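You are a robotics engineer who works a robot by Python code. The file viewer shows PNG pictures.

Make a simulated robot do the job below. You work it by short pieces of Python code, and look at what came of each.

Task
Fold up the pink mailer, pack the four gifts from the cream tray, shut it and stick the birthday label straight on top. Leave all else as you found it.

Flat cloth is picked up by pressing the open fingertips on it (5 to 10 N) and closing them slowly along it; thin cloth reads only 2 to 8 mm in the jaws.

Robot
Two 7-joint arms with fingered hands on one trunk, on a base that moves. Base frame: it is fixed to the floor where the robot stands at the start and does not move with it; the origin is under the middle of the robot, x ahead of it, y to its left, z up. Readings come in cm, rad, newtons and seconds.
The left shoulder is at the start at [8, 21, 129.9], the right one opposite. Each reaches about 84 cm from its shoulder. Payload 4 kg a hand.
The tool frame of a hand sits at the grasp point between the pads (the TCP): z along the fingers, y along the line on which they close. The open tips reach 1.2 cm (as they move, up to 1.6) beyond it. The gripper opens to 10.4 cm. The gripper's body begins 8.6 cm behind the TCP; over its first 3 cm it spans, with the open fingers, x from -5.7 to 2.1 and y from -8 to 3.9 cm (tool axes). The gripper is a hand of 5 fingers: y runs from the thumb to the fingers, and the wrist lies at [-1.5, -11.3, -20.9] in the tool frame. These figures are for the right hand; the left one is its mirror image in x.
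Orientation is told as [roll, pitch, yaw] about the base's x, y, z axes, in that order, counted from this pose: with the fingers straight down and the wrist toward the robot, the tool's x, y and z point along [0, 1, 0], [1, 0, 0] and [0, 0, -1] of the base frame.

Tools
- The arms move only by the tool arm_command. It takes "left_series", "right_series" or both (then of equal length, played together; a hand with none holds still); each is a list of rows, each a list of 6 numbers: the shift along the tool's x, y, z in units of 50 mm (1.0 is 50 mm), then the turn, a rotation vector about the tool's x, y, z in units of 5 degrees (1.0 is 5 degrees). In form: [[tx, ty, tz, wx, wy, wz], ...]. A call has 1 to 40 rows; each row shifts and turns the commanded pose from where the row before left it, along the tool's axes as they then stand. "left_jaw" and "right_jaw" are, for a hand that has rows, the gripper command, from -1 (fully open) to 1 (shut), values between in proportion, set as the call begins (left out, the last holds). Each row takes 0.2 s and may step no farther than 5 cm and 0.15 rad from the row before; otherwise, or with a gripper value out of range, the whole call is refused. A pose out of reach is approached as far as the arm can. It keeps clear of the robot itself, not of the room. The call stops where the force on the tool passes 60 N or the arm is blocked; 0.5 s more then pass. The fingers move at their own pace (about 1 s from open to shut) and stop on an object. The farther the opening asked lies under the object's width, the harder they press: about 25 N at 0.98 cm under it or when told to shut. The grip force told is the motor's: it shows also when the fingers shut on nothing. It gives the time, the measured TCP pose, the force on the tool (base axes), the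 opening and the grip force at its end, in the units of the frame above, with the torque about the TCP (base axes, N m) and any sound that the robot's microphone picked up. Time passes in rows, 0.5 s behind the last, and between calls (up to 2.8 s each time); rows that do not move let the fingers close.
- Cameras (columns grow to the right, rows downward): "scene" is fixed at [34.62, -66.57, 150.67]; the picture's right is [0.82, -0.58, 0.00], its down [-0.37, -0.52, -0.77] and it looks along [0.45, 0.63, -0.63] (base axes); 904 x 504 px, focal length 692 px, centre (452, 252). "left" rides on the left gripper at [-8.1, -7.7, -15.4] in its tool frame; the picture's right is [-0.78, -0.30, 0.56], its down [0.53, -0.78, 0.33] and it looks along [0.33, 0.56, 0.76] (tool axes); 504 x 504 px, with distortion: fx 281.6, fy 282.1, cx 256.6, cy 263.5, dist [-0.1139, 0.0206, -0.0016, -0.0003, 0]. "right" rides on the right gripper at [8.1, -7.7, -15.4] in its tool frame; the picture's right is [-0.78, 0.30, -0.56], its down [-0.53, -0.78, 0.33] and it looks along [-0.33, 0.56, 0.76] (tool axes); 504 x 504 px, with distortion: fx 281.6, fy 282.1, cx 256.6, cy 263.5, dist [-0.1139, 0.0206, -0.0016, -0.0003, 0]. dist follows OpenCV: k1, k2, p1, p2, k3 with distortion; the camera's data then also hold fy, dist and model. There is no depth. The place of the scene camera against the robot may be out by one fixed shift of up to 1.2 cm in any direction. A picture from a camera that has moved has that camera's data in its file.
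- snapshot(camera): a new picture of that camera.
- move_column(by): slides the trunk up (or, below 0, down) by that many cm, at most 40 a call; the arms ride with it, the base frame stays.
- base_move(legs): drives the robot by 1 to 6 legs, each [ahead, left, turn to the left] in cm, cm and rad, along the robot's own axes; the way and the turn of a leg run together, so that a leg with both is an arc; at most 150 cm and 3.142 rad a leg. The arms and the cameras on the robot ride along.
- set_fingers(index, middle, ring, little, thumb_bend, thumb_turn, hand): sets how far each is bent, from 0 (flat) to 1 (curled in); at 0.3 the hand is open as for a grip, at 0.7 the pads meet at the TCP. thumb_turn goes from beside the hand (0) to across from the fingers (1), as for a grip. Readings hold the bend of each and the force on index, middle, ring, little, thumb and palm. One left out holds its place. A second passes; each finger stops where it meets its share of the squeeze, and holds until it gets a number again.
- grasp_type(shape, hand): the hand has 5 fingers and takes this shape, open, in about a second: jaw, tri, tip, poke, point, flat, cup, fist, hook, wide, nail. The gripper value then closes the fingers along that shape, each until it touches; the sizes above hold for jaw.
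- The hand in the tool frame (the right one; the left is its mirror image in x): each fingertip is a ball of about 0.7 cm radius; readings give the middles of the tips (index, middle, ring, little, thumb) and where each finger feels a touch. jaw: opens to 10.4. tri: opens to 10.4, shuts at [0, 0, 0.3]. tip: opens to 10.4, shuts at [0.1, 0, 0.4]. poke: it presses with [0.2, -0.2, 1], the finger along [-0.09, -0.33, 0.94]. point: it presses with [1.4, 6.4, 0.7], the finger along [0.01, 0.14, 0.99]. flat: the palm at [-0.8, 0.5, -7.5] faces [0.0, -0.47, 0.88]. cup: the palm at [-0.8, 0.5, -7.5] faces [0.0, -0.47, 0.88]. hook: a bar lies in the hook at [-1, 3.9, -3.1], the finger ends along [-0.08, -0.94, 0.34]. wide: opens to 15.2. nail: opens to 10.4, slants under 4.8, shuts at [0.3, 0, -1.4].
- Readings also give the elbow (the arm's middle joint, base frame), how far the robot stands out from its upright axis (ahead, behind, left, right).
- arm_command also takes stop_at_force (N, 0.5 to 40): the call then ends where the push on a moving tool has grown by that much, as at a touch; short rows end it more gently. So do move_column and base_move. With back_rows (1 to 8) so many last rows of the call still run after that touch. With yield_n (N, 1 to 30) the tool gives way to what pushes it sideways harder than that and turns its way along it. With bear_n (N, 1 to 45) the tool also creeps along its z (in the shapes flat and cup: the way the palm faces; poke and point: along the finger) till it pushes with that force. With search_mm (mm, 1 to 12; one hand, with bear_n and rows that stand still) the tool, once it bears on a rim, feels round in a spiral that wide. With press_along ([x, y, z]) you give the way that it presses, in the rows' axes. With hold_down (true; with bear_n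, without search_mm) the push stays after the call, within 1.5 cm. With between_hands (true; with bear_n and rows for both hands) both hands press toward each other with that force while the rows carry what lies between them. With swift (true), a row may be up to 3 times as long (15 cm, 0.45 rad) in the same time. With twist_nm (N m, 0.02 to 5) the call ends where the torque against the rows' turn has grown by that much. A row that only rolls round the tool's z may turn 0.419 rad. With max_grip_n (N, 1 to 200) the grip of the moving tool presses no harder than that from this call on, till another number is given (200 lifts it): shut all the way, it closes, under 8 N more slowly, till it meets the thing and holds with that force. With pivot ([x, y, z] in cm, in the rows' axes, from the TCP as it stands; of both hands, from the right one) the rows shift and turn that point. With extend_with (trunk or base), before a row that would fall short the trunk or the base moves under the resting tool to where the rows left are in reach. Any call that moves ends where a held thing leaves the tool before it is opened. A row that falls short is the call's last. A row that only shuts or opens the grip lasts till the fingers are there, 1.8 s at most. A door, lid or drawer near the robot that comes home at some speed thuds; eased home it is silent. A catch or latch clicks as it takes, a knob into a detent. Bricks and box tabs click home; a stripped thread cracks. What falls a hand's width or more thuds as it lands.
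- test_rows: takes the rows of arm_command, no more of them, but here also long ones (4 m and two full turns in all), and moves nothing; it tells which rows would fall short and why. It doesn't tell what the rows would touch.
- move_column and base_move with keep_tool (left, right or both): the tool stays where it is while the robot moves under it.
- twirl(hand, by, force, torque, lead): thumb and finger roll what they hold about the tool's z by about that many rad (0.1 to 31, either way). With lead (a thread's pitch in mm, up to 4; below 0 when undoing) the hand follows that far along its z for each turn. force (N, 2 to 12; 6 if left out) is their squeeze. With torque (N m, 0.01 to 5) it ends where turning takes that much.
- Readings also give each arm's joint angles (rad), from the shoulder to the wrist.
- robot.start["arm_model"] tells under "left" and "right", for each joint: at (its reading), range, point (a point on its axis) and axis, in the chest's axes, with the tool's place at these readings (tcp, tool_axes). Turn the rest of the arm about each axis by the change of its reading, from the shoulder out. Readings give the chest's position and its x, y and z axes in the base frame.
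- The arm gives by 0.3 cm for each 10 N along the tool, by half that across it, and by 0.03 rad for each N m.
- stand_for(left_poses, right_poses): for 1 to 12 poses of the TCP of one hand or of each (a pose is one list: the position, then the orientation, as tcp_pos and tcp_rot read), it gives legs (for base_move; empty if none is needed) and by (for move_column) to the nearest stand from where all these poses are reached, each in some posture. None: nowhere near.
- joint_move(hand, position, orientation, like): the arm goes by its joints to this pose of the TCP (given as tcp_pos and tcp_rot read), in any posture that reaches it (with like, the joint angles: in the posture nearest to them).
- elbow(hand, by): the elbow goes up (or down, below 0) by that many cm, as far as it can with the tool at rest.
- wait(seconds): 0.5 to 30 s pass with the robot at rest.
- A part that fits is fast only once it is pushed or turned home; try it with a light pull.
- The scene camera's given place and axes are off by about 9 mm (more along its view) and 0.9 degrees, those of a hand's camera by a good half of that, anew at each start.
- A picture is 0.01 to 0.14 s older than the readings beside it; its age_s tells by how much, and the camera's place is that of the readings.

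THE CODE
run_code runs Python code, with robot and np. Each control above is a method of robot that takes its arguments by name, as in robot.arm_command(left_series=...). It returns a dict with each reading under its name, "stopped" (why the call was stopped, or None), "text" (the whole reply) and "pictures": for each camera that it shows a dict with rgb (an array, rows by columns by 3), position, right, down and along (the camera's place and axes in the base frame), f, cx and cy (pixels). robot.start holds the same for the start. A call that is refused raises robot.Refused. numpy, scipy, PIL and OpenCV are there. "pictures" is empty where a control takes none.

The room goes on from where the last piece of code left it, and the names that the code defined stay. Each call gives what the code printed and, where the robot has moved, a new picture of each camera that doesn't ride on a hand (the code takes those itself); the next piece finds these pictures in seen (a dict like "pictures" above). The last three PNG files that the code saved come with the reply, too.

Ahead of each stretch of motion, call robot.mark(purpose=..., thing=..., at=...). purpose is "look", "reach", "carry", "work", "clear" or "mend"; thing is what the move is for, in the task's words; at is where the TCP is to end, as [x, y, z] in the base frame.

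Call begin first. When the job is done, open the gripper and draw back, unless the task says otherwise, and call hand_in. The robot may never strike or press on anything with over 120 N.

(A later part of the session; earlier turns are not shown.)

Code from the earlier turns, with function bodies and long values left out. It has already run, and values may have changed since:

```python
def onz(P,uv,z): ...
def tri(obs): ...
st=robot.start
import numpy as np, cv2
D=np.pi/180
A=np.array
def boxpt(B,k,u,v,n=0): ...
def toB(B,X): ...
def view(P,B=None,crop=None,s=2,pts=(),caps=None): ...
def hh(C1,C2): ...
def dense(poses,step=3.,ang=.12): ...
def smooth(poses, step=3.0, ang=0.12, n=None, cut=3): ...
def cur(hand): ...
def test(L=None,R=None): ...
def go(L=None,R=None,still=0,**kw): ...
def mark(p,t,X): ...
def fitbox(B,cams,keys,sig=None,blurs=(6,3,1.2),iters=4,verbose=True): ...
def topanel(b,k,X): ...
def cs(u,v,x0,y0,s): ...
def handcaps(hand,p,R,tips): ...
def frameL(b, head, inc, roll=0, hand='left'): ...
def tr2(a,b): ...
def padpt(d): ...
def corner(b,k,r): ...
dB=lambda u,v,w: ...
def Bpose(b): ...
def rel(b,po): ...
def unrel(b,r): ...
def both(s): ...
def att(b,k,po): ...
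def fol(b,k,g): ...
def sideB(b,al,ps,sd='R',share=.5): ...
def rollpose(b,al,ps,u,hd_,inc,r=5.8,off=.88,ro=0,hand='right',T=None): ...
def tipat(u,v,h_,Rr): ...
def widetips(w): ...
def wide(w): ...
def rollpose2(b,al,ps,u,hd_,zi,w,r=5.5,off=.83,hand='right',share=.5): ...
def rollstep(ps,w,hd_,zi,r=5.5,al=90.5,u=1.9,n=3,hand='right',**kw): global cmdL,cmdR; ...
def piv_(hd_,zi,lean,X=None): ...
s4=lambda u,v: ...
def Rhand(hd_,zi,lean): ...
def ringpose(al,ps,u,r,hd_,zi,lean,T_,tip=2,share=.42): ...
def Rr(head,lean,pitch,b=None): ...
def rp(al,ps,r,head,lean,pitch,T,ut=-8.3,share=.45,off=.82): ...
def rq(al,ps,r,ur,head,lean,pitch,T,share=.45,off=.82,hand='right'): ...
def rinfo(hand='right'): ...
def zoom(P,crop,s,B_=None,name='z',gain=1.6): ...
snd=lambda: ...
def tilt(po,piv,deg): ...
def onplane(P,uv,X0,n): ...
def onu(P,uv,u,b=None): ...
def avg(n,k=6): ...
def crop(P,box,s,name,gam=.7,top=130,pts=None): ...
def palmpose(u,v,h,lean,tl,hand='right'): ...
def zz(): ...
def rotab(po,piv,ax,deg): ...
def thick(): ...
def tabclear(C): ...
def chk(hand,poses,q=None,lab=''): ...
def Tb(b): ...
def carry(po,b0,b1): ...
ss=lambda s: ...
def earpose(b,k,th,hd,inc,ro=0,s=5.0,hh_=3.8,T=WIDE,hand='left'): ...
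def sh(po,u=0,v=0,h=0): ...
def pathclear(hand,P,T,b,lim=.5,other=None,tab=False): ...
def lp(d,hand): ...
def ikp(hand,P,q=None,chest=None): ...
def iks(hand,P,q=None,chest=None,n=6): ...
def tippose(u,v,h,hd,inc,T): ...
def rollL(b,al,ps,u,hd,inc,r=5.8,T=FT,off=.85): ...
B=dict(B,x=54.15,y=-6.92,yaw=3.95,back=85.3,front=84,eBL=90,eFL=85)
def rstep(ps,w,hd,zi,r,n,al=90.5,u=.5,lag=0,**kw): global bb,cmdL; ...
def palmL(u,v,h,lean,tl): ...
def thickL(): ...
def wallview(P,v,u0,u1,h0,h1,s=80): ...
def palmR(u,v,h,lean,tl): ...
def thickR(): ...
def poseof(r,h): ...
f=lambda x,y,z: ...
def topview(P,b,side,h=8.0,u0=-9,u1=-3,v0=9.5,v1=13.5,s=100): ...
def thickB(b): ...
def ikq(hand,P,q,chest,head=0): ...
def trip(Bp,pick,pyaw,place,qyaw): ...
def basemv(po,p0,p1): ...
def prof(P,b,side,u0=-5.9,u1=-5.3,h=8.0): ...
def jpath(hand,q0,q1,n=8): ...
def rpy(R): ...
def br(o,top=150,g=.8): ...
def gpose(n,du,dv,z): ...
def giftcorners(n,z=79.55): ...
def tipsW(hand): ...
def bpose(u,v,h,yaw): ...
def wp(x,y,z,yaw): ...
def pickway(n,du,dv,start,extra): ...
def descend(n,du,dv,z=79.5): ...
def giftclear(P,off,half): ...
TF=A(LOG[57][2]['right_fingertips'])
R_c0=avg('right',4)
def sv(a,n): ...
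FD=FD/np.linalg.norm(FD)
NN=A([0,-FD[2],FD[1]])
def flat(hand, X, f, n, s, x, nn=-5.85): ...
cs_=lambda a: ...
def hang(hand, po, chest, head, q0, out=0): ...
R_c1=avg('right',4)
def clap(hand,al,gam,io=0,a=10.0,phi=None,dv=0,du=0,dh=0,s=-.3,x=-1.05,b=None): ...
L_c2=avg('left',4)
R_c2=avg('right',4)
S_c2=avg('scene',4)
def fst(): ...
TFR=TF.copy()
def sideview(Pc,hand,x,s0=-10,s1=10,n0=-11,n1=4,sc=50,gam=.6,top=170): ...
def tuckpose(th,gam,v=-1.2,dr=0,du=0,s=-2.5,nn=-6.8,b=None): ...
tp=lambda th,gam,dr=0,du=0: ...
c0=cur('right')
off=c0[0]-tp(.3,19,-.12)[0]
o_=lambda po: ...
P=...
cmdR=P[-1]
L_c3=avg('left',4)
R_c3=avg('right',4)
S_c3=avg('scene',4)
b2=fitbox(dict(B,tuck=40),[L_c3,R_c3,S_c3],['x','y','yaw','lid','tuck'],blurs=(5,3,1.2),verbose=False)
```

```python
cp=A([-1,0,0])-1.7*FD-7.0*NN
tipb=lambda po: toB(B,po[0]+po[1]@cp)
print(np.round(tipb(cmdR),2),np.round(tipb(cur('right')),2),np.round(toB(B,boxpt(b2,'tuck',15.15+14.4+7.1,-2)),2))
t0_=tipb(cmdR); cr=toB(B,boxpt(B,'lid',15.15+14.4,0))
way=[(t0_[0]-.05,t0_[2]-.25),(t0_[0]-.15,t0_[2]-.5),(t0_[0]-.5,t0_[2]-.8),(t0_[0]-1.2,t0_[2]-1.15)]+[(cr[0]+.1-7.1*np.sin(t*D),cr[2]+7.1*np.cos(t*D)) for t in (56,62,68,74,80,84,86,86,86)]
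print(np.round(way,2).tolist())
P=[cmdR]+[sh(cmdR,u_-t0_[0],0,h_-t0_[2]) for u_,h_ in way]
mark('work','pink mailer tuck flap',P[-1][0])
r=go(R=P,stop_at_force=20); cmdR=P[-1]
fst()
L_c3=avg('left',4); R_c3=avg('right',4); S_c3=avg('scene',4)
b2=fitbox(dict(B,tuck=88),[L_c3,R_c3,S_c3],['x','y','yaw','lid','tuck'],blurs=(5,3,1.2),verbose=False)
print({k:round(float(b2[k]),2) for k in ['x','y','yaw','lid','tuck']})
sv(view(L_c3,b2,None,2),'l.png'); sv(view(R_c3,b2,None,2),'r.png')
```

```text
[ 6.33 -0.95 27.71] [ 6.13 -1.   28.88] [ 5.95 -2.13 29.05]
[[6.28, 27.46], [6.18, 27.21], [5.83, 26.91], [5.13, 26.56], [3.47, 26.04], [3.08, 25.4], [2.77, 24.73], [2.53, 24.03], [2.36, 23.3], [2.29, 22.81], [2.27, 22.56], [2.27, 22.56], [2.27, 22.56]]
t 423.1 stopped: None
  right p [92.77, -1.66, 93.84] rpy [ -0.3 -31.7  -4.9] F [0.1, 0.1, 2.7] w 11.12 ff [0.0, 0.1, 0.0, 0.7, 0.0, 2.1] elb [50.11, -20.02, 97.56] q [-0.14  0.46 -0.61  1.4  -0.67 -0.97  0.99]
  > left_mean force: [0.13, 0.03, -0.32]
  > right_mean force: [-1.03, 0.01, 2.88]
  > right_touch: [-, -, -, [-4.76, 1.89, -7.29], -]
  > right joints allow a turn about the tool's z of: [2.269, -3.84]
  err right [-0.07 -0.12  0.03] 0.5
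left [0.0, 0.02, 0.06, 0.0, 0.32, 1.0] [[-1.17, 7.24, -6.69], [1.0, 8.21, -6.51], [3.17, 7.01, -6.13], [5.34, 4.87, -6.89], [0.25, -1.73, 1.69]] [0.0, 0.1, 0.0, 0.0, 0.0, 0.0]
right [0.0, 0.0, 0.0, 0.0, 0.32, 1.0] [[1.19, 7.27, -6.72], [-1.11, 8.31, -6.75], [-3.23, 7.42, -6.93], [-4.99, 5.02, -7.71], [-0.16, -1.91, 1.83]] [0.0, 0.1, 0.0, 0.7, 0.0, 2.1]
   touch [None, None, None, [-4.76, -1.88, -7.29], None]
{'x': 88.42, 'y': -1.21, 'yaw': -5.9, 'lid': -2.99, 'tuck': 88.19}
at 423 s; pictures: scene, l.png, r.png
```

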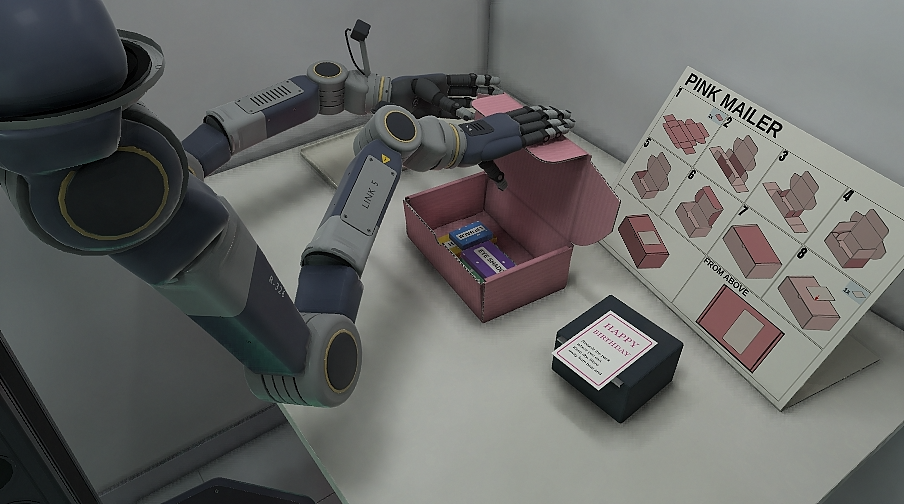

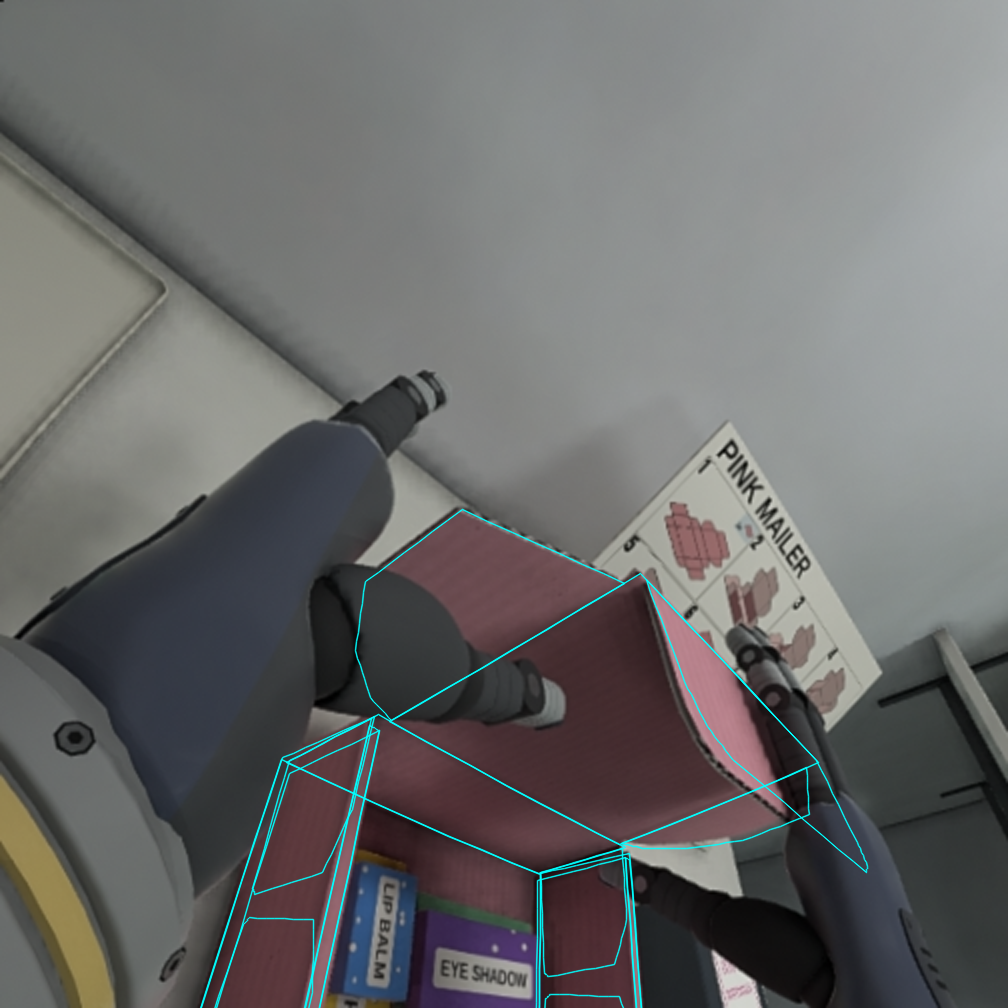

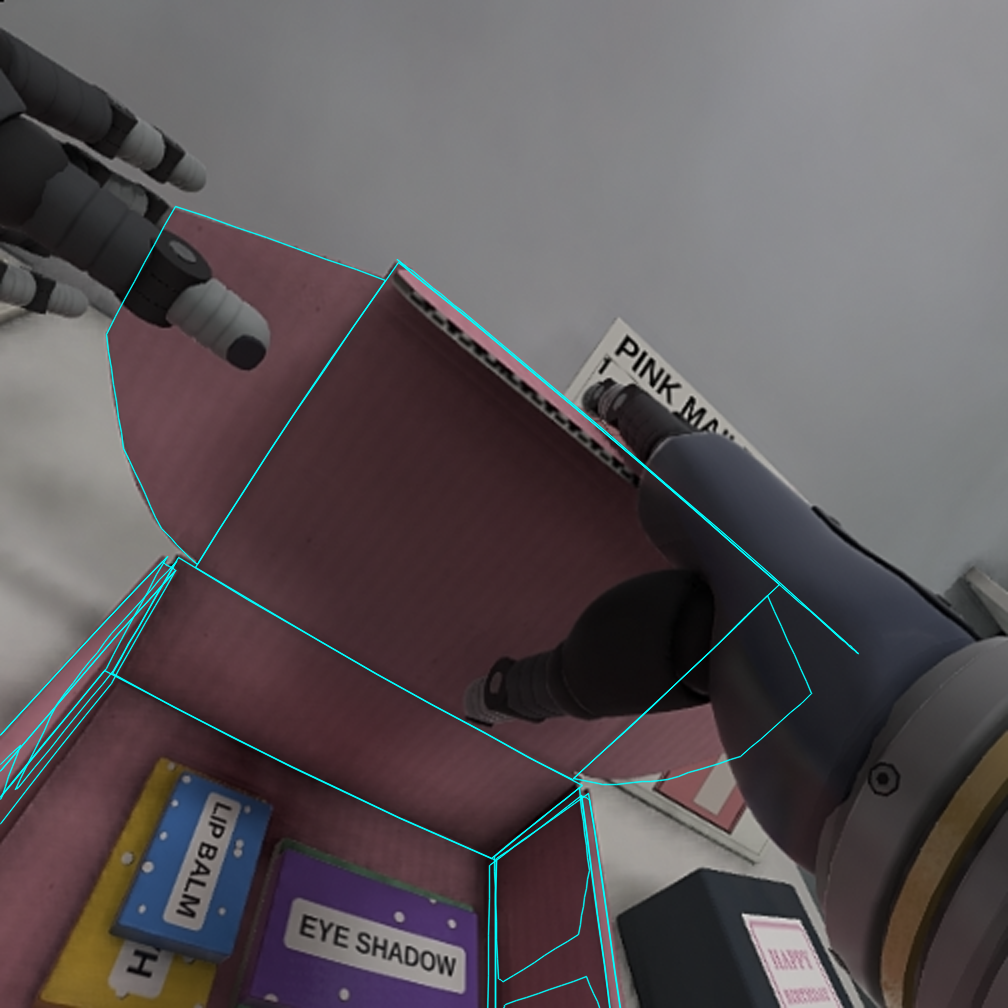

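```python
B.update(x=88.44,y=-1.2,yaw=-5.8,lid=-2.3,tuck=47)
if '_hc_old' not in globals(): _hc_old=handcaps
FL_={'idx':[(1.1,-1.6,-8.0),(1.15,3.2,-7.7),(1.17,5.6,-7.2),(1.19,7.27,-6.72)],'mid':[(-1.05,-1.2,-8.1),(-1.1,3.8,-7.8),(-1.1,6.5,-7.25),(-1.11,8.31,-6.75)],
'ring':[(-3.05,-1.6,-8.1),(-3.15,3.1,-7.7),(-3.2,5.6,-7.1),(-3.23,7.3,-6.5)],'lit':[(-4.8,-2.4,-8.1),(-5.0,1.4,-7.4),(-5.15,3.3,-6.9),(-5.3,4.87,-6.4)],
'thumb':[(.5,-6.5,-6.5),(.2,-5.2,-3.8),(0,-2.7,-.2),(-.2,-1.85,1.75)]}
def handcaps(hand,p,R,tips):
    if not isinstance(tips,str): return _hc_old(hand,p,R,tips)
    sg=1 if hand=='right' else -1
    w=lambda t: p+R@(A([sg*t[0],0,0])+t[1]*FD+t[2]*NN)
    C=[]
    for k,J in FL_.items():
        for i,r_ in enumerate((1.3,.88,.75) if k=='thumb' else (.88,.78,.7)): C.append((k+str(i+1),w(J[i]),w(J[i+1]),r_))
    for x in (.9,-1.6,-4.2): C.append(('palm',w((x,-8,-8.2)),w((x,-2.6,-8.2)),1.4))
    return C+[c for c in _hc_old(hand,p,R,TF) if c[0] in('wrist','cam')]
def clap(hand,al,gam,io=6,ro=0,h=None,dv=0,du=0,dh=0,s=-2.7,b=None):
    # palm point (x=-1, s) on the tip edge of the dust flap, lid upright
    b=b or B; sg=-1 if hand=='right' else 1
    lam=(90-b['back'])-b['lid']; a=10.5
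    E=A([7.87+a*np.sin(lam*D),sg*10.4,7.74+a*np.cos(lam*D)])
    ca,sa=cs_(al); X=E+A([-6.85*sa+.1*ca+du,sg*(6.85*ca+.15*sa+dv),dh])
    cg,sg_=cs_(gam); ci,si=cs_(io); cr,sr=cs_(ro)
    f=A([cg*ci,-sg*sg_*ci,-si]); n=A([-sg_,-sg*cg,0])*cr+A([0,0,-sr])
    return flat(hand,X,f,n,s,-1,-6.8)
cmdR=cur('right'); cmdL=cur('left')
G0=11.5
t1=sh(cmdR,.5,0,2.6); t2=sh(cmdR,.8,-.5,6.3)
def rollR(po,deg): 
    c=po[0]+po[1]@cp; return rotab(po,c,dB(1,0,0),deg)
t3=rollR(sh(cmdR,.3,-10.5,6.3),25); t4=clap('right',0,4,io=3,ro=20,dv=3.6,du=-4,dh=3.5)
PR=smooth([cmdR,t1,t2,t3,t4,clap('right',0,G0,dv=2.2,du=-1.0),clap('right',0,G0,dv=.9,du=-.15)],2.6,.125)
n=len(PR); print(n)
PL=[cmdL]*(n-6)+smooth([cmdL,clap('left',0,G0,dv=2.0,du=-1.0),clap('left',0,G0,dv=.9,du=-.15)],2.6,.125,n=6)[1:]
print(len(PL))
print(pathclear('right',PR[4:],'flat',B,1.0)); print(pathclear('left',PL,'flat',B,1.0))
for po in PR: print(np.round(tipb(po),1),np.round(toB(B,po[0]+po[1]@TFR[4]),1),np.round(po[1]@NN,2))
print(test(L=PL,R=PR)); iks('right',PR)
```

```text
19
19
{'tuck': (1.0, 'lit1', 0), 'lid': (0.08, 'thumb3', 14), 'dR': (0.24, 'thumb3', 14)}
{'lid': (0.08, 'thumb3', 18), 'dL': (0.24, 'thumb3', 18)}
[ 2.3 -1.  22.6] [ 2.8 -0.4 14.1] [ 0.05 -0.01 -1.  ]
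[ 2.6 -1.  23.8] [ 3.1 -0.4 15.3] [ 0.05 -0.01 -1.  ]
[ 2.9 -1.2 26.1] [ 3.4 -0.5 17.6] [ 0.05 -0.01 -1.  ]
[ 3.1 -2.1 28.3] [ 3.6 -1.2 19.8] [ 0.05  0.02 -1.  ]
[ 3.  -4.7 29. ] [ 3.5 -2.9 20.7] [ 0.06  0.13 -0.99]
[ 2.9 -7.3 29.1] [ 3.4 -4.6 21. ] [ 0.07  0.24 -0.97]
[ 2.8 -9.9 28.9] [ 3.2 -6.2 21.2] [ 0.08  0.35 -0.93]
[  2.9 -12.   28.5] [ 3.3 -7.5 21.3] [ 0.08  0.45 -0.89]
[  3.3 -13.6  27.7] [ 3.6 -8.3 21. ] [ 0.08  0.55 -0.83]
[  3.8 -15.1  26.8] [ 3.9 -9.1 20.7] [ 0.06  0.64 -0.76]
[  4.3 -16.5  25.8] [ 4.3 -9.9 20.4] [ 0.05  0.72 -0.69]
[  4.8 -17.9  24.7] [  4.6 -10.6  20.1] [ 0.04  0.8  -0.6 ]
[  5.3 -19.1  23.6] [  4.9 -11.4  19.8] [ 0.03  0.86 -0.51]
[  5.8 -20.2  22.4] [  5.3 -12.1  19.6] [ 0.02  0.91 -0.41]
[  6.5 -20.7  21.3] [  5.7 -12.4  19.4] [-0.01  0.95 -0.3 ]
[  7.4 -20.4  20.2] [  6.3 -12.   19.1] [-0.04  0.98 -0.2 ]
[  8.3 -19.9  19. ] [  7.  -11.4  18.9] [-0.07  0.99 -0.09]
[  9.4 -18.8  18.2] [  7.9 -10.4  18.8] [-0.1   1.   -0.01]
[  9.9 -18.1  18.1] [ 8.4 -9.8 18.8] [-0.1  1.  -0. ]
TEST: every row is in reach
left fingertips at the last pose, as now bent (base frame): [[108.8, 12.9, 97.4], [109.4, 12.4, 95.1], [107.9, 12.4, 93.0], [105.9, 13.9, 91.2], [97.5, 7.5, 96.9]]
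right fingertips at the last pose, as now bent (base frame): [[105.4, -19.2, 97.4], [106.2, -19.2, 95.0], [105.1, -19.3, 93.0], [102.6, -20.4, 91.4], [95.3, -11.5, 97.1]]
None
  0 e 0.0 q [-0.08  0.42 -0.59  1.45 -0.68 -0.97  0.97] elb [ 50. -20.  97.] wr [ 72.  -1. 106.]
  3 e 0.0 q [-0.06  0.49 -0.56  1.56 -0.54 -1.07  0.83] elb [ 52. -20.  98.] wr [ 73.  -3. 111.]
  6 e 0.0 q [ 0.14  0.34 -0.46  1.74 -0.24 -0.87  0.77] elb [ 47. -22.  96.] wr [ 71. -12. 111.]
  9 e 0.0 q [ 0.31  0.28 -0.39  1.7   0.23 -0.7   0.63] elb [ 45. -22.  96.] wr [ 72. -19. 109.]
  12 e 0.0 q [ 0.46  0.27 -0.37  1.56  0.79 -0.62  0.41] elb [ 45. -23.  96.] wr [ 73. -25. 105.]
  15 e 0.0 q [ 0.5   0.34 -0.35  1.33  1.31 -0.64  0.2 ] elb [ 46. -24.  96.] wr [ 76. -28. 100.]
  18 e 0.02 q [ 0.41  0.43 -0.32  1.12  1.6  -0.64  0.1 ] elb [ 49. -24.  97.] wr [ 79. -28.  98.]
  max err 0.03 elb y -24.0 -20.0 elb z 96.0 q6 -1.07 q4 1.12 1.75 q5 -0.68 1.6 q7 0.1 0.97
at 423 s; pictures: scene
```

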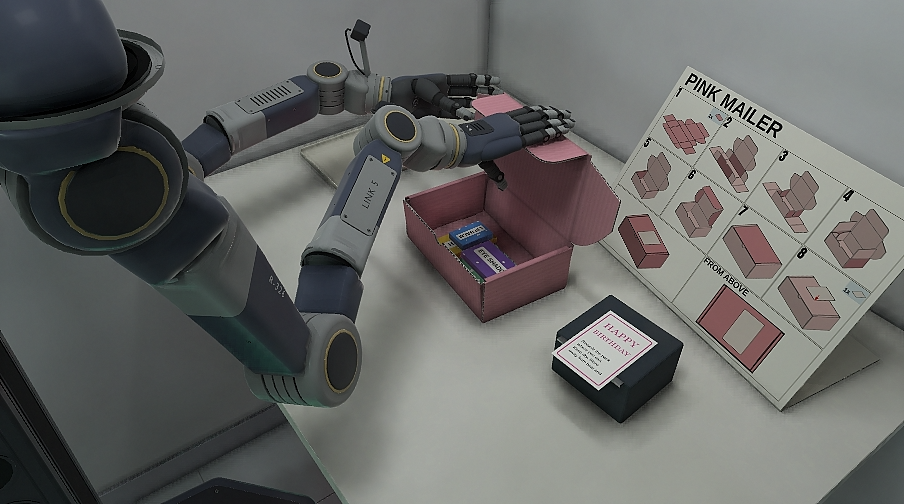

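```python
TLc=tri([(S_c2,(688,67)),(L_c2,(364,210.5)),(R_c2,(307,178.5))]); print(TLc)
print(tri([(R_c1,(358,142.5)),(R_c0,(398,210))]))
print(onz(S_c2,(783,408),78.05),onz(R_c1,(264,251),78.05), onz(S_c2,(600,243),78.05))
```

```text
(array([122.  ,  -7.2 , 104.18]), [0.07, 0.05, 0.11])
(array([116.02, -48.4 , 104.06]), [0.01, 0.01])
[101.99 -46.47  78.05] [101.93 -46.18  78.05] [106.82  -8.98  78.05]
at 423 s; pictures: none, as the robot has not moved
```

```python
mark('reach','pink mailer dust flaps',PR[-1][0])
r=go(L=PL,R=PR); cmdL=PL[-1]; cmdR=PR[-1]
fst()
L_c4=avg('left',4); R_c4=avg('right',4); S_c4=avg('scene',4)
for cams in ([L_c4,R_c4,S_c4],[L_c4],[R_c4],[S_c4]):
    b2=fitbox(dict(B),cams,['x','y','yaw','lid','tuck'],blurs=(5,3,1.2),verbose=False)
    print({k:round(float(b2[k]),2) for k in ['x','y','yaw','lid','tuck']})
    if len(cams)==3: b3=b2
sv(view(L_c4,b3,None,2),'l.png'); sv(view(R_c4,b3,None,2),'r.png')
```

```text
t 424.4 stopped: stopped in row 4 (right hand): the held thing left the tool; the commanded pose is now the measured one
  left p [95.65, 12.08, 97.08] rpy [-86.1   7.   16.3] F [0.1, -0.6, 0.6] w 11.0 ff [0.0, 0.1, 0.0, 0.0, 0.0, 0.0] elb [49.35, 23.26, 96.63] q [ 0.2   0.37  0.04  1.21  1.38 -0.84  0.18]
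  right p [93.6, -2.31, 98.41] rpy [  0.4 -31.6  -5.4] F [0.4, -0.4, 0.7] w 11.12 ff [0.0, 0.0, 0.2, 0.5, 0.1, 0.0] elb [51.83, -20.17, 98.69] q [-0.12  0.53 -0.6   1.48 -0.56 -1.06  0.88]
  > right_touch: [-, -, -, [-5.0, 2.82, -6.88], -]
  > left joints allow a turn about the tool's z of: [1.222, -2.094]
  > right joints allow a turn about the tool's z of: [2.443, -3.84]
  > stopped in row 4 (right hand): the held thing left the tool; the commanded pose is now the measured one
  err left [-4.1   3.44  0.03] 4.9
  err right [-3.94 10.8   1.36] 90.2
left [0.0, 0.02, 0.06, 0.0, 0.32, 1.0] [[-1.17, 7.24, -6.69], [1.0, 8.21, -6.51], [3.17, 7.01, -6.13], [5.34, 4.87, -6.89], [0.25, -1.73, 1.69]] [0.0, 0.1, 0.0, 0.0, 0.0, 0.0]
right [0.0, 0.0, 0.0, 0.0, 0.32, 1.0] [[1.19, 7.27, -6.72], [-1.01, 8.4, -6.79], [-3.23, 7.42, -6.93], [-5.35, 4.91, -7.24], [-0.16, -1.91, 1.83]] [0.0, 0.0, 0.2, 0.5, 0.1, 0.0]
   touch [None, None, None, [-5.0, -0.87, -7.38], None]
{'x': 88.48, 'y': -1.21, 'yaw': -5.96, 'lid': -0.64, 'tuck': 49.91}
{'x': 88.58, 'y': -0.96, 'yaw': -4.42, 'lid': -0.02, 'tuck': 49.71}
{'x': 88.39, 'y': -1.2, 'yaw': -6.53, 'lid': -0.12, 'tuck': 49.0}
{'x': 88.42, 'y': -1.17, 'yaw': -5.14, 'lid': -0.31, 'tuck': 49.52}
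at 424 s; pictures: scene, l.png, r.png
```

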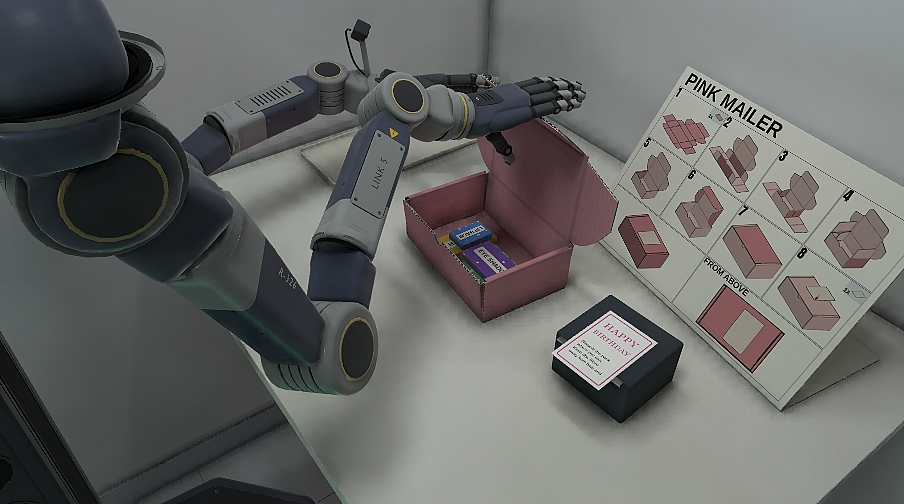

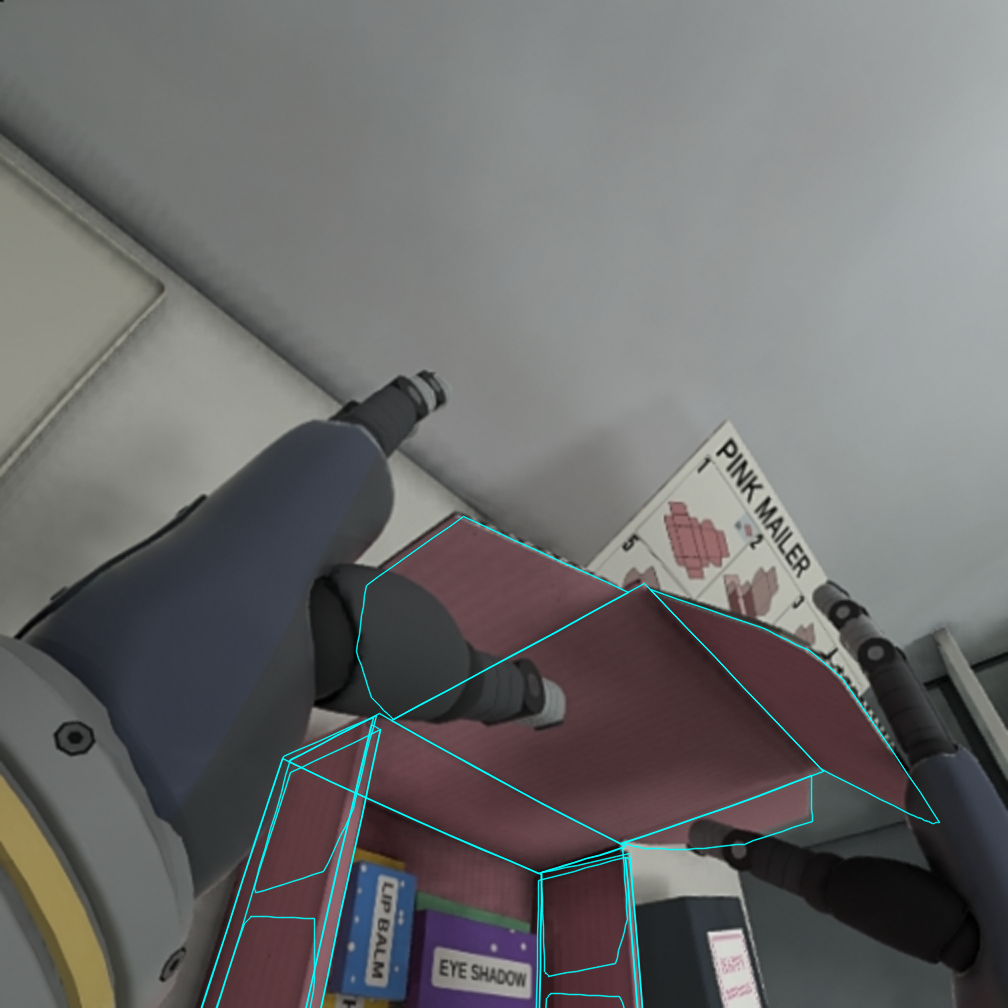

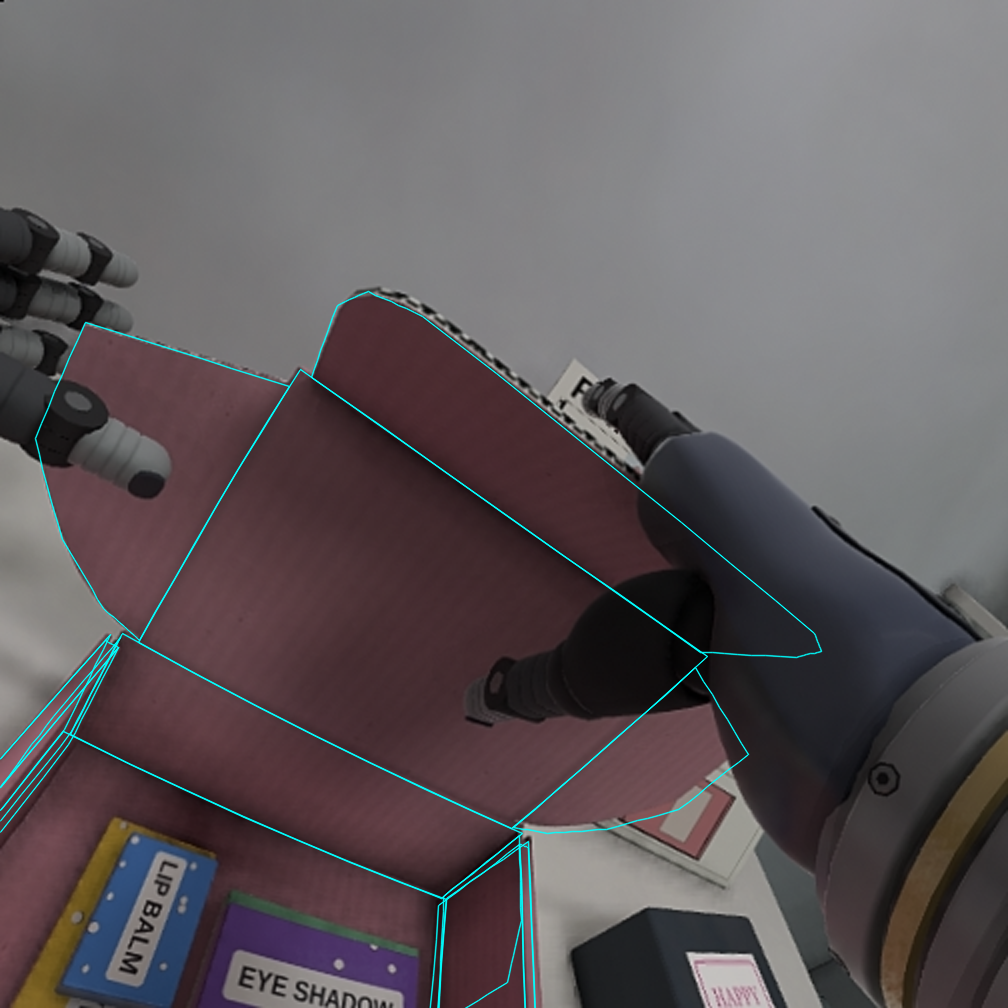

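```python
B.update(x=88.47,y=-1.18,yaw=-5.6,lid=-1.3,tuck=47)
cmdR=cur('right'); cmdL=cur('left')
t4=clap('right',0,4,io=3,ro=20,dv=3.6,du=-4,dh=3.5)
PR=smooth([cmdR,sh(t2,0,-.6,.2),t3,t4,clap('right',0,G0,dv=2.2,du=-1.2),clap('right',0,G0,dv=.9,du=-.35)],2.6,.125)
n=len(PR); print(n)
PL=[cmdL]*(n-6)+smooth([cmdL,clap('left',0,G0,dv=2.0,du=-1.2),clap('left',0,G0,dv=.9,du=-.35)],2.6,.125,n=6)[1:]
print(pathclear('right',PR[1:],'flat',B,1.0)); print(pathclear('left',PL,'flat',B,1.0))
mark('reach','pink mailer dust flaps',PR[-1][0])
r=go(L=PL,R=PR); cmdL=PL[-1]; cmdR=PR[-1]
fst()
L_c4=avg('left',4); R_c4=avg('right',4); S_c4=avg('scene',4)
for cams in ([L_c4,R_c4,S_c4],[L_c4],[R_c4],[S_c4]):
    b2=fitbox(dict(B),cams,['x','y','yaw','lid','tuck'],blurs=(5,3,1.2),verbose=False)
    print({k:round(float(b2[k]),2) for k in ['x','y','yaw','lid','tuck']})
    if len(cams)==3: b3=b2
sv(view(L_c4,b3,None,2),'l.png'); sv(view(R_c4,b3,None,2),'r.png')
```

```text
17
{'tuck': (0.69, 'lit1', 0), 'lid': (0.27, 'thumb3', 15), 'dR': (0.43, 'thumb3', 15)}
{'lid': (0.27, 'thumb3', 16), 'dL': (0.43, 'thumb3', 16)}
t 428.1 stopped: None
  left p [99.45, 8.44, 97.0] rpy [-87.    5.3  12.2] F [-0.4, -0.2, 0.1] w 11.06 ff [0.0, 0.0, 0.0, 0.0, 0.3, 0.1] elb [53.75, 23.04, 98.21] q [ 0.14  0.53  0.05  0.96  1.49 -0.83  0.02]
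  right p [97.02, -12.87, 97.03] rpy [ 87.3   5.1 -23.3] F [0.6, 0.5, 1.2] w 11.12 ff [0.0, 0.0, 0.0, 0.0, 0.0, 0.1] elb [48.18, -24.77, 97.32] q [ 0.34  0.45 -0.33  1.09  1.63 -0.63  0.08]
  > left joints allow a turn about the tool's z of: [0.873, -1.745]
  > right joints allow a turn about the tool's z of: [2.094, -1.047]
  err left [ 0.08 -0.29 -0.07] 0.2
  err right [-0.21  0.15 -0.04] 0.3
left [0.0, 0.02, 0.06, 0.0, 0.32, 1.0] [[-1.17, 7.24, -6.69], [1.0, 8.21, -6.51], [3.17, 7.01, -6.13], [5.34, 4.87, -6.89], [0.25, -1.73, 1.69]] [0.0, 0.0, 0.0, 0.0, 0.3, 0.1]
right [0.0, 0.0, 0.0, 0.0, 0.32, 1.0] [[1.19, 7.27, -6.72], [-1.01, 8.24, -6.88], [-3.23, 7.42, -6.93], [-5.51, 4.82, -6.89], [-0.16, -1.91, 1.83]] [0.0, 0.0, 0.0, 0.0, 0.0, 0.1]
{'x': 88.59, 'y': -1.18, 'yaw': -5.18, 'lid': -1.39, 'tuck': 47.05}
{'x': 88.82, 'y': -1.39, 'yaw': -5.14, 'lid': -0.54, 'tuck': 46.34}
{'x': 88.76, 'y': -1.05, 'yaw': -5.49, 'lid': -1.01, 'tuck': 46.8}
{'x': 88.42, 'y': -1.22, 'yaw': -5.89, 'lid': -2.2, 'tuck': 47.29}
at 428 s; pictures: scene, l.png, r.png
```

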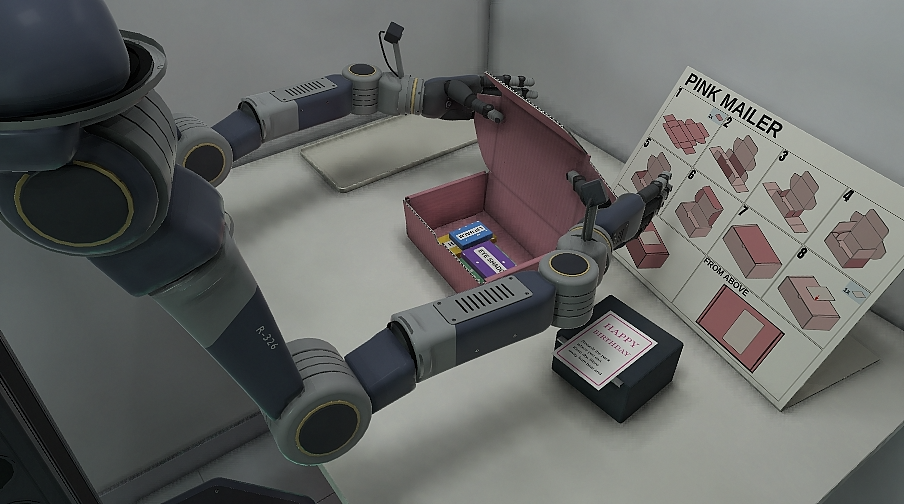

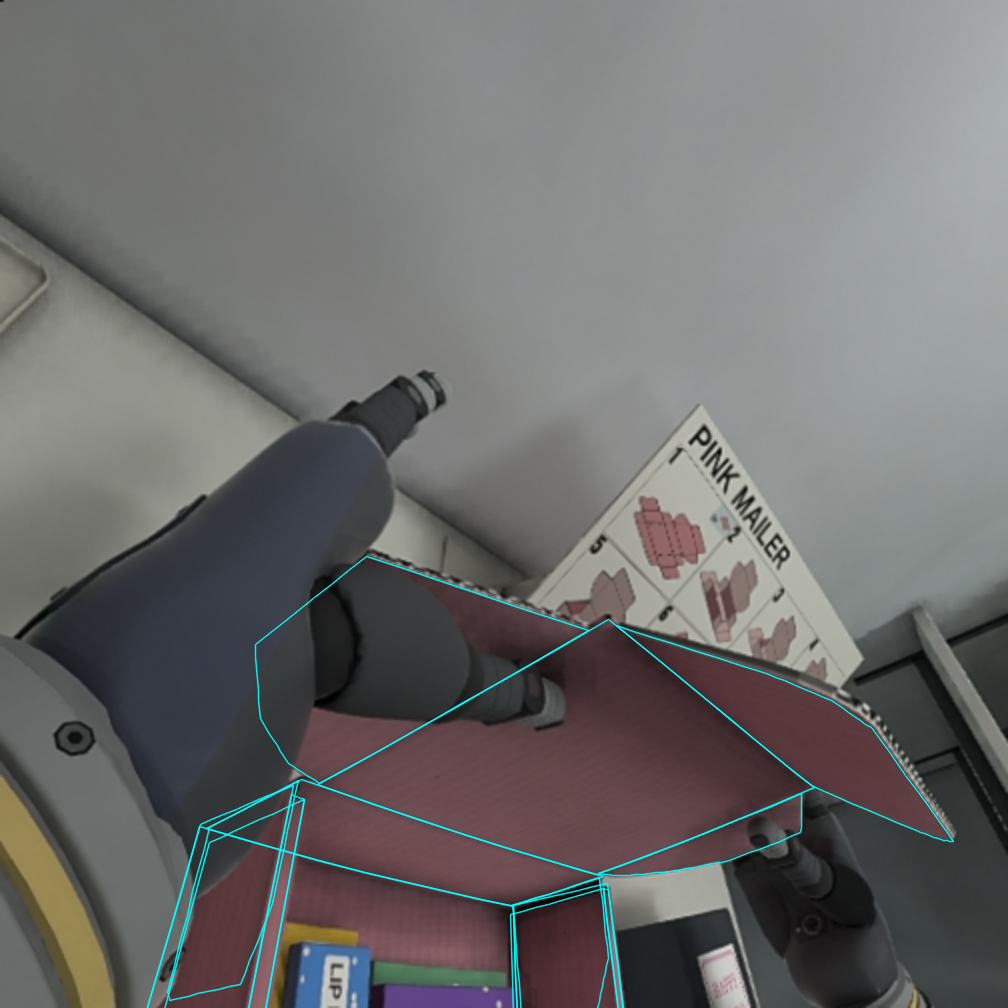

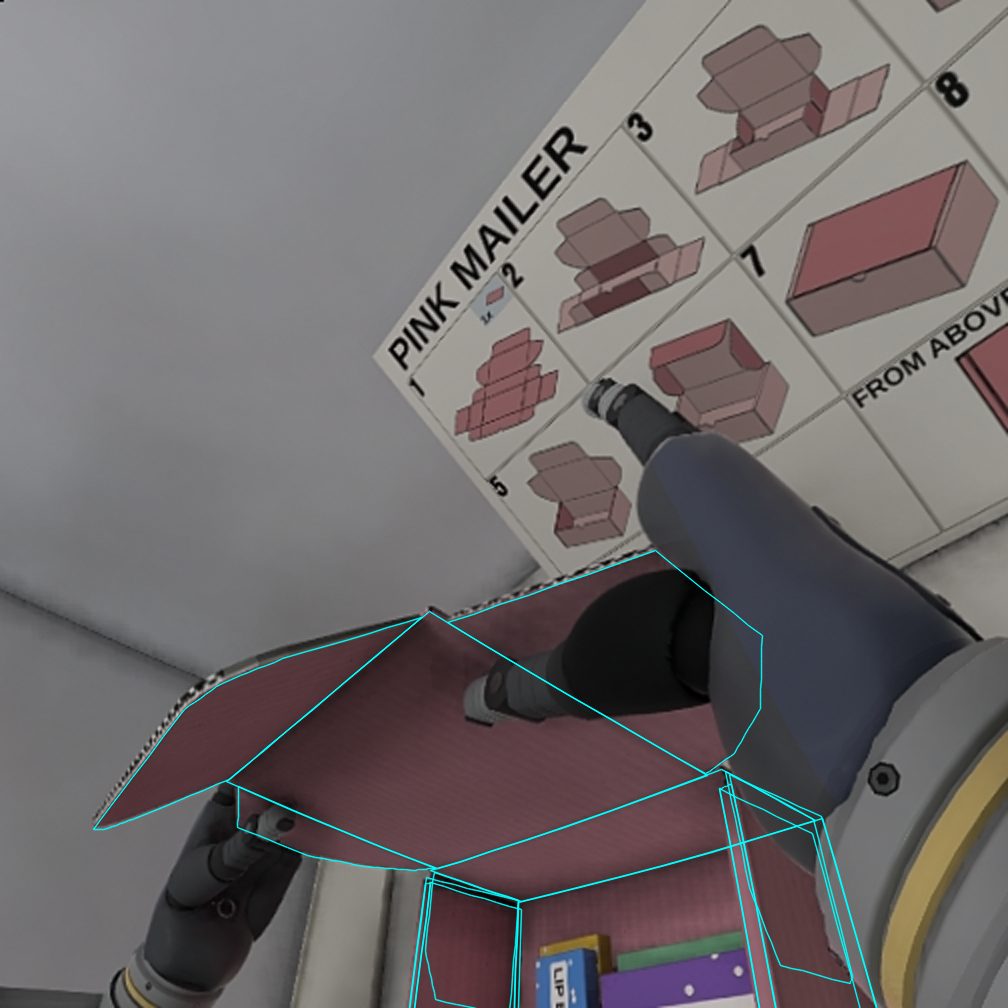

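```python
B.update(x=88.55,y=-1.19,yaw=-5.5,lid=-1.5,tuck=47)
def inhand(hand,X):
    p,R=cur(hand); t=R.T@(X-p); return np.round([t[0]*(1 if hand=='right' else -1),t@FD,t@NN],2)
for h_,k,sg in (('left','dL',1),('right','dR',-1)):
    print(h_,'thumb',np.round(toB(B,tipsW(h_)[4]),2),'edge',inhand(h_,boxpt(B,k,15.15+11.35,sg*17.25)),inhand(h_,boxpt(B,k,15.15+6.25,sg*17.25)))
print('lid face u at thumb height',np.round(toB(B,boxpt(B,'lid',15.15+11,0)),2))
def foldpath(hand,I=.55):
    P=[clap(hand,0,G0,dv=d) for d in (.3,0,-.25,-I)]
    P+=[clap(hand,d,G0-d,dv=-I) for d in (3,6.5,10,13.5,17,20.5,23.5)]
    P+=[clap(hand,a,G0-23.5,dv=-I) for a in (28,33,38)]
    return P
def fold2(hand):
    P=[]
    for a,g,ro,dv,dh in ((44,-12,0,-.45,0),(51,-11.5,1,-.35,0),(58,-11,2,-.25,0),(65,-10.5,3,-.15,0),(72,-10,4,-.1,0),(79,-9.5,5,0,0),(85,-9,6,0,0),(90,-9,6,0,0),(94,-9,6,0,0),(97,-9,6,0,0)):
        P.append(clap(hand,a,g,ro=ro,dv=dv,dh=dh))
    return P
cmdL=cur('left'); cmdR=cur('right')
PL=[cmdL]+foldpath('left')+fold2('left'); PR=[cmdR]+foldpath('right')+fold2('right')
print(test(L=PL,R=PR))
print([np.round(hh(handcaps('left',*a,'flat'),handcaps('right',*b_,'flat')),1) for a,b_ in zip(PL[-4:],PR[-4:])])
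iks('left',PL); iks('right',PR)
po=PR[-1]
for k,J in FL_.items(): print(k,np.round([toB(B,po[0]+po[1]@(A([t[0],0,0])+t[1]*FD+t[2]*NN)) for t in J],1).tolist())
```

```text
left thumb [ 7.88  9.32 18.78] edge [-0.07 -2.36 -6.28] [-5.16 -2.25 -6.18]
right thumb [ 7.31 -9.4  18.92] edge [-0.02 -1.95 -6.17] [-5.12 -1.87 -6.1 ]
lid face u at thumb height [ 8.83 -0.   18.69]
TEST: every row is in reach
left fingertips at the last pose, as now bent (base frame): [[101.5, 8.8, 97.6], [102.2, 8.8, 95.3], [100.9, 8.6, 93.2], [98.4, 9.5, 91.4], [92.8, 0.0, 96.1]]
right fingertips at the last pose, as now bent (base frame): [[99.5, -13.4, 97.4], [100.2, -14.0, 95.2], [99.1, -13.9, 93.1], [96.3, -13.5, 91.2], [92.5, -2.9, 96.2]]
None
Traceback (most recent call last):
  File "code280", line 20, in <module>
    print([np.round(hh(handcaps('left',*a,'flat'),handcaps('right',*b_,'flat')),1) for a,b_ in zip(PL[-4:],PR[-4:])])
           ~~~~~~~~^^^^^^^^^^^^^^^^^^^^^^^^^^^^^^^^^^^^^^^^^^^^^^^^^^^^^^^^^^^^^^^
numpy._core._exceptions._UFuncNoLoopError: ufunc 'multiply' did not contain a loop with signature matching types (dtype('<U32'), dtype('float64')) -> None
at 428 s; pictures: scene
```

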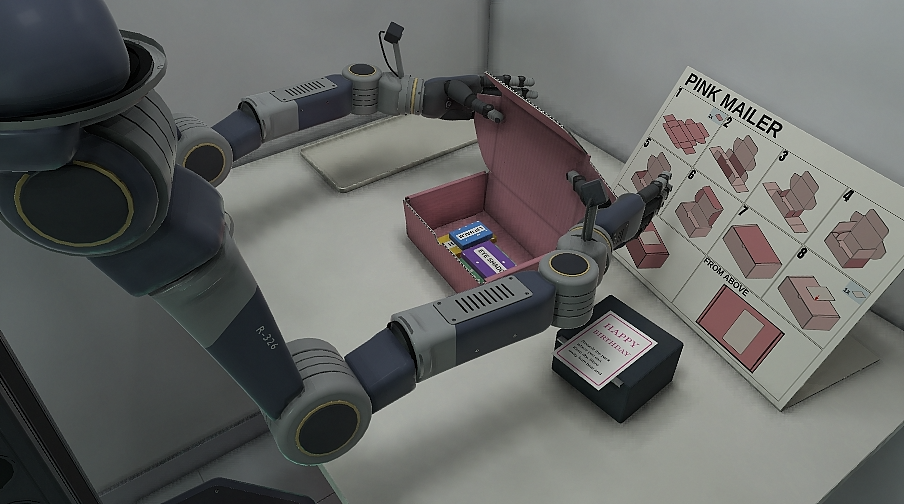

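```python
GG={'left':11.8,'right':10.2}
cl=lambda hand,al,dg,**k: clap(hand,al,GG[hand]+dg,**k)
PL=[cmdL]+[cl('left',0,0,dv=d) for d in (.4,.15,-.05,-.25,-.25,-.25)]
PR=[cmdR]+[cl('right',0,0,dv=d) for d in (.4,.15,-.05,-.25,-.25,-.25)]
mark('work','pink mailer dust flaps',PR[-1][0])
r=go(L=PL,R=PR); cmdL=PL[-1]; cmdR=PR[-1]
fst()
for h_,k,sg in (('left','dL',1),('right','dR',-1)):
    print(h_,'thumb',np.round(toB(B,tipsW(h_)[4]),2),'edge',inhand(h_,boxpt(B,k,15.15+11.35,sg*17.25)),inhand(h_,boxpt(B,k,15.15+6.25,sg*17.25)))
L_c4=avg('left',4); R_c4=avg('right',4); S_c4=avg('scene',4)
b3=fitbox(dict(B),[L_c4,R_c4,S_c4],['x','y','yaw','lid','tuck','dL','dR'],blurs=(3,1.2),verbose=False)
print({k:round(float(b3[k]),2) for k in ['x','y','yaw','lid','tuck','dL','dR']})
sv(view(L_c4,b3,None,2),'l.png'); sv(view(R_c4,b3,None,2),'r.png')
```

```text
t 429.9 stopped: None
  left p [99.59, 7.73, 97.04] rpy [-87.    5.3  11.9] F [0.2, 1.4, 0.1] w 11.1 ff [0.0, 0.1, 0.1, 0.0, 0.0, 0.1] elb [54.0, 22.81, 98.26] q [ 0.12  0.54  0.04  0.95  1.49 -0.83  0.02]
  right p [98.09, -12.19, 97.03] rpy [ 86.8   5.4 -24.4] F [-0.3, 0.1, 0.1] w 11.3 ff [0.1, 0.0, 0.1, 0.1, 0.0, 0.2] elb [48.56, -24.76, 97.58] q [ 0.31  0.46 -0.33  1.08  1.61 -0.57  0.1 ]
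  > left_mean force: [0.03, 0.02, 0.01]
  > right_mean force: [-0.03, -0.18, -0.05]
  > left joints allow a turn about the tool's z of: [0.698, -1.745]
  > right joints allow a turn about the tool's z of: [0.0, 0.0]
  err left [-0.07  0.17 -0.02] 0.1
  err right [ 0.1  -0.23 -0.03] 0.3
left [0.0, 0.02, 0.06, 0.0, 0.32, 1.0] [[-1.17, 7.24, -6.69], [1.0, 8.21, -6.51], [3.17, 7.01, -6.13], [5.34, 4.87, -6.89], [0.32, -1.86, 1.76]] [0.0, 0.1, 0.1, 0.0, 0.0, 0.1]
right [0.0, 0.0, 0.0, 0.0, 0.32, 1.0] [[1.19, 7.27, -6.72], [-1.01, 8.24, -6.88], [-3.23, 7.42, -6.93], [-5.51, 4.82, -6.89], [-0.58, -2.03, 1.9]] [0.1, 0.0, 0.1, 0.1, 0.0, 0.2]
left thumb [ 7.93  8.6  18.77] edge [-0.14 -2.74 -6.9 ] [-5.24 -2.63 -6.81]
right thumb [ 8.16 -8.53 18.52] edge [-0.18 -2.94 -6.8 ] [-5.28 -2.82 -6.71]
{'x': 88.61, 'y': -1.15, 'yaw': -5.45, 'lid': -2.47, 'tuck': 46.75, 'dL': -0.3, 'dR': -1.91}
at 430 s; pictures: scene, l.png, r.png
```

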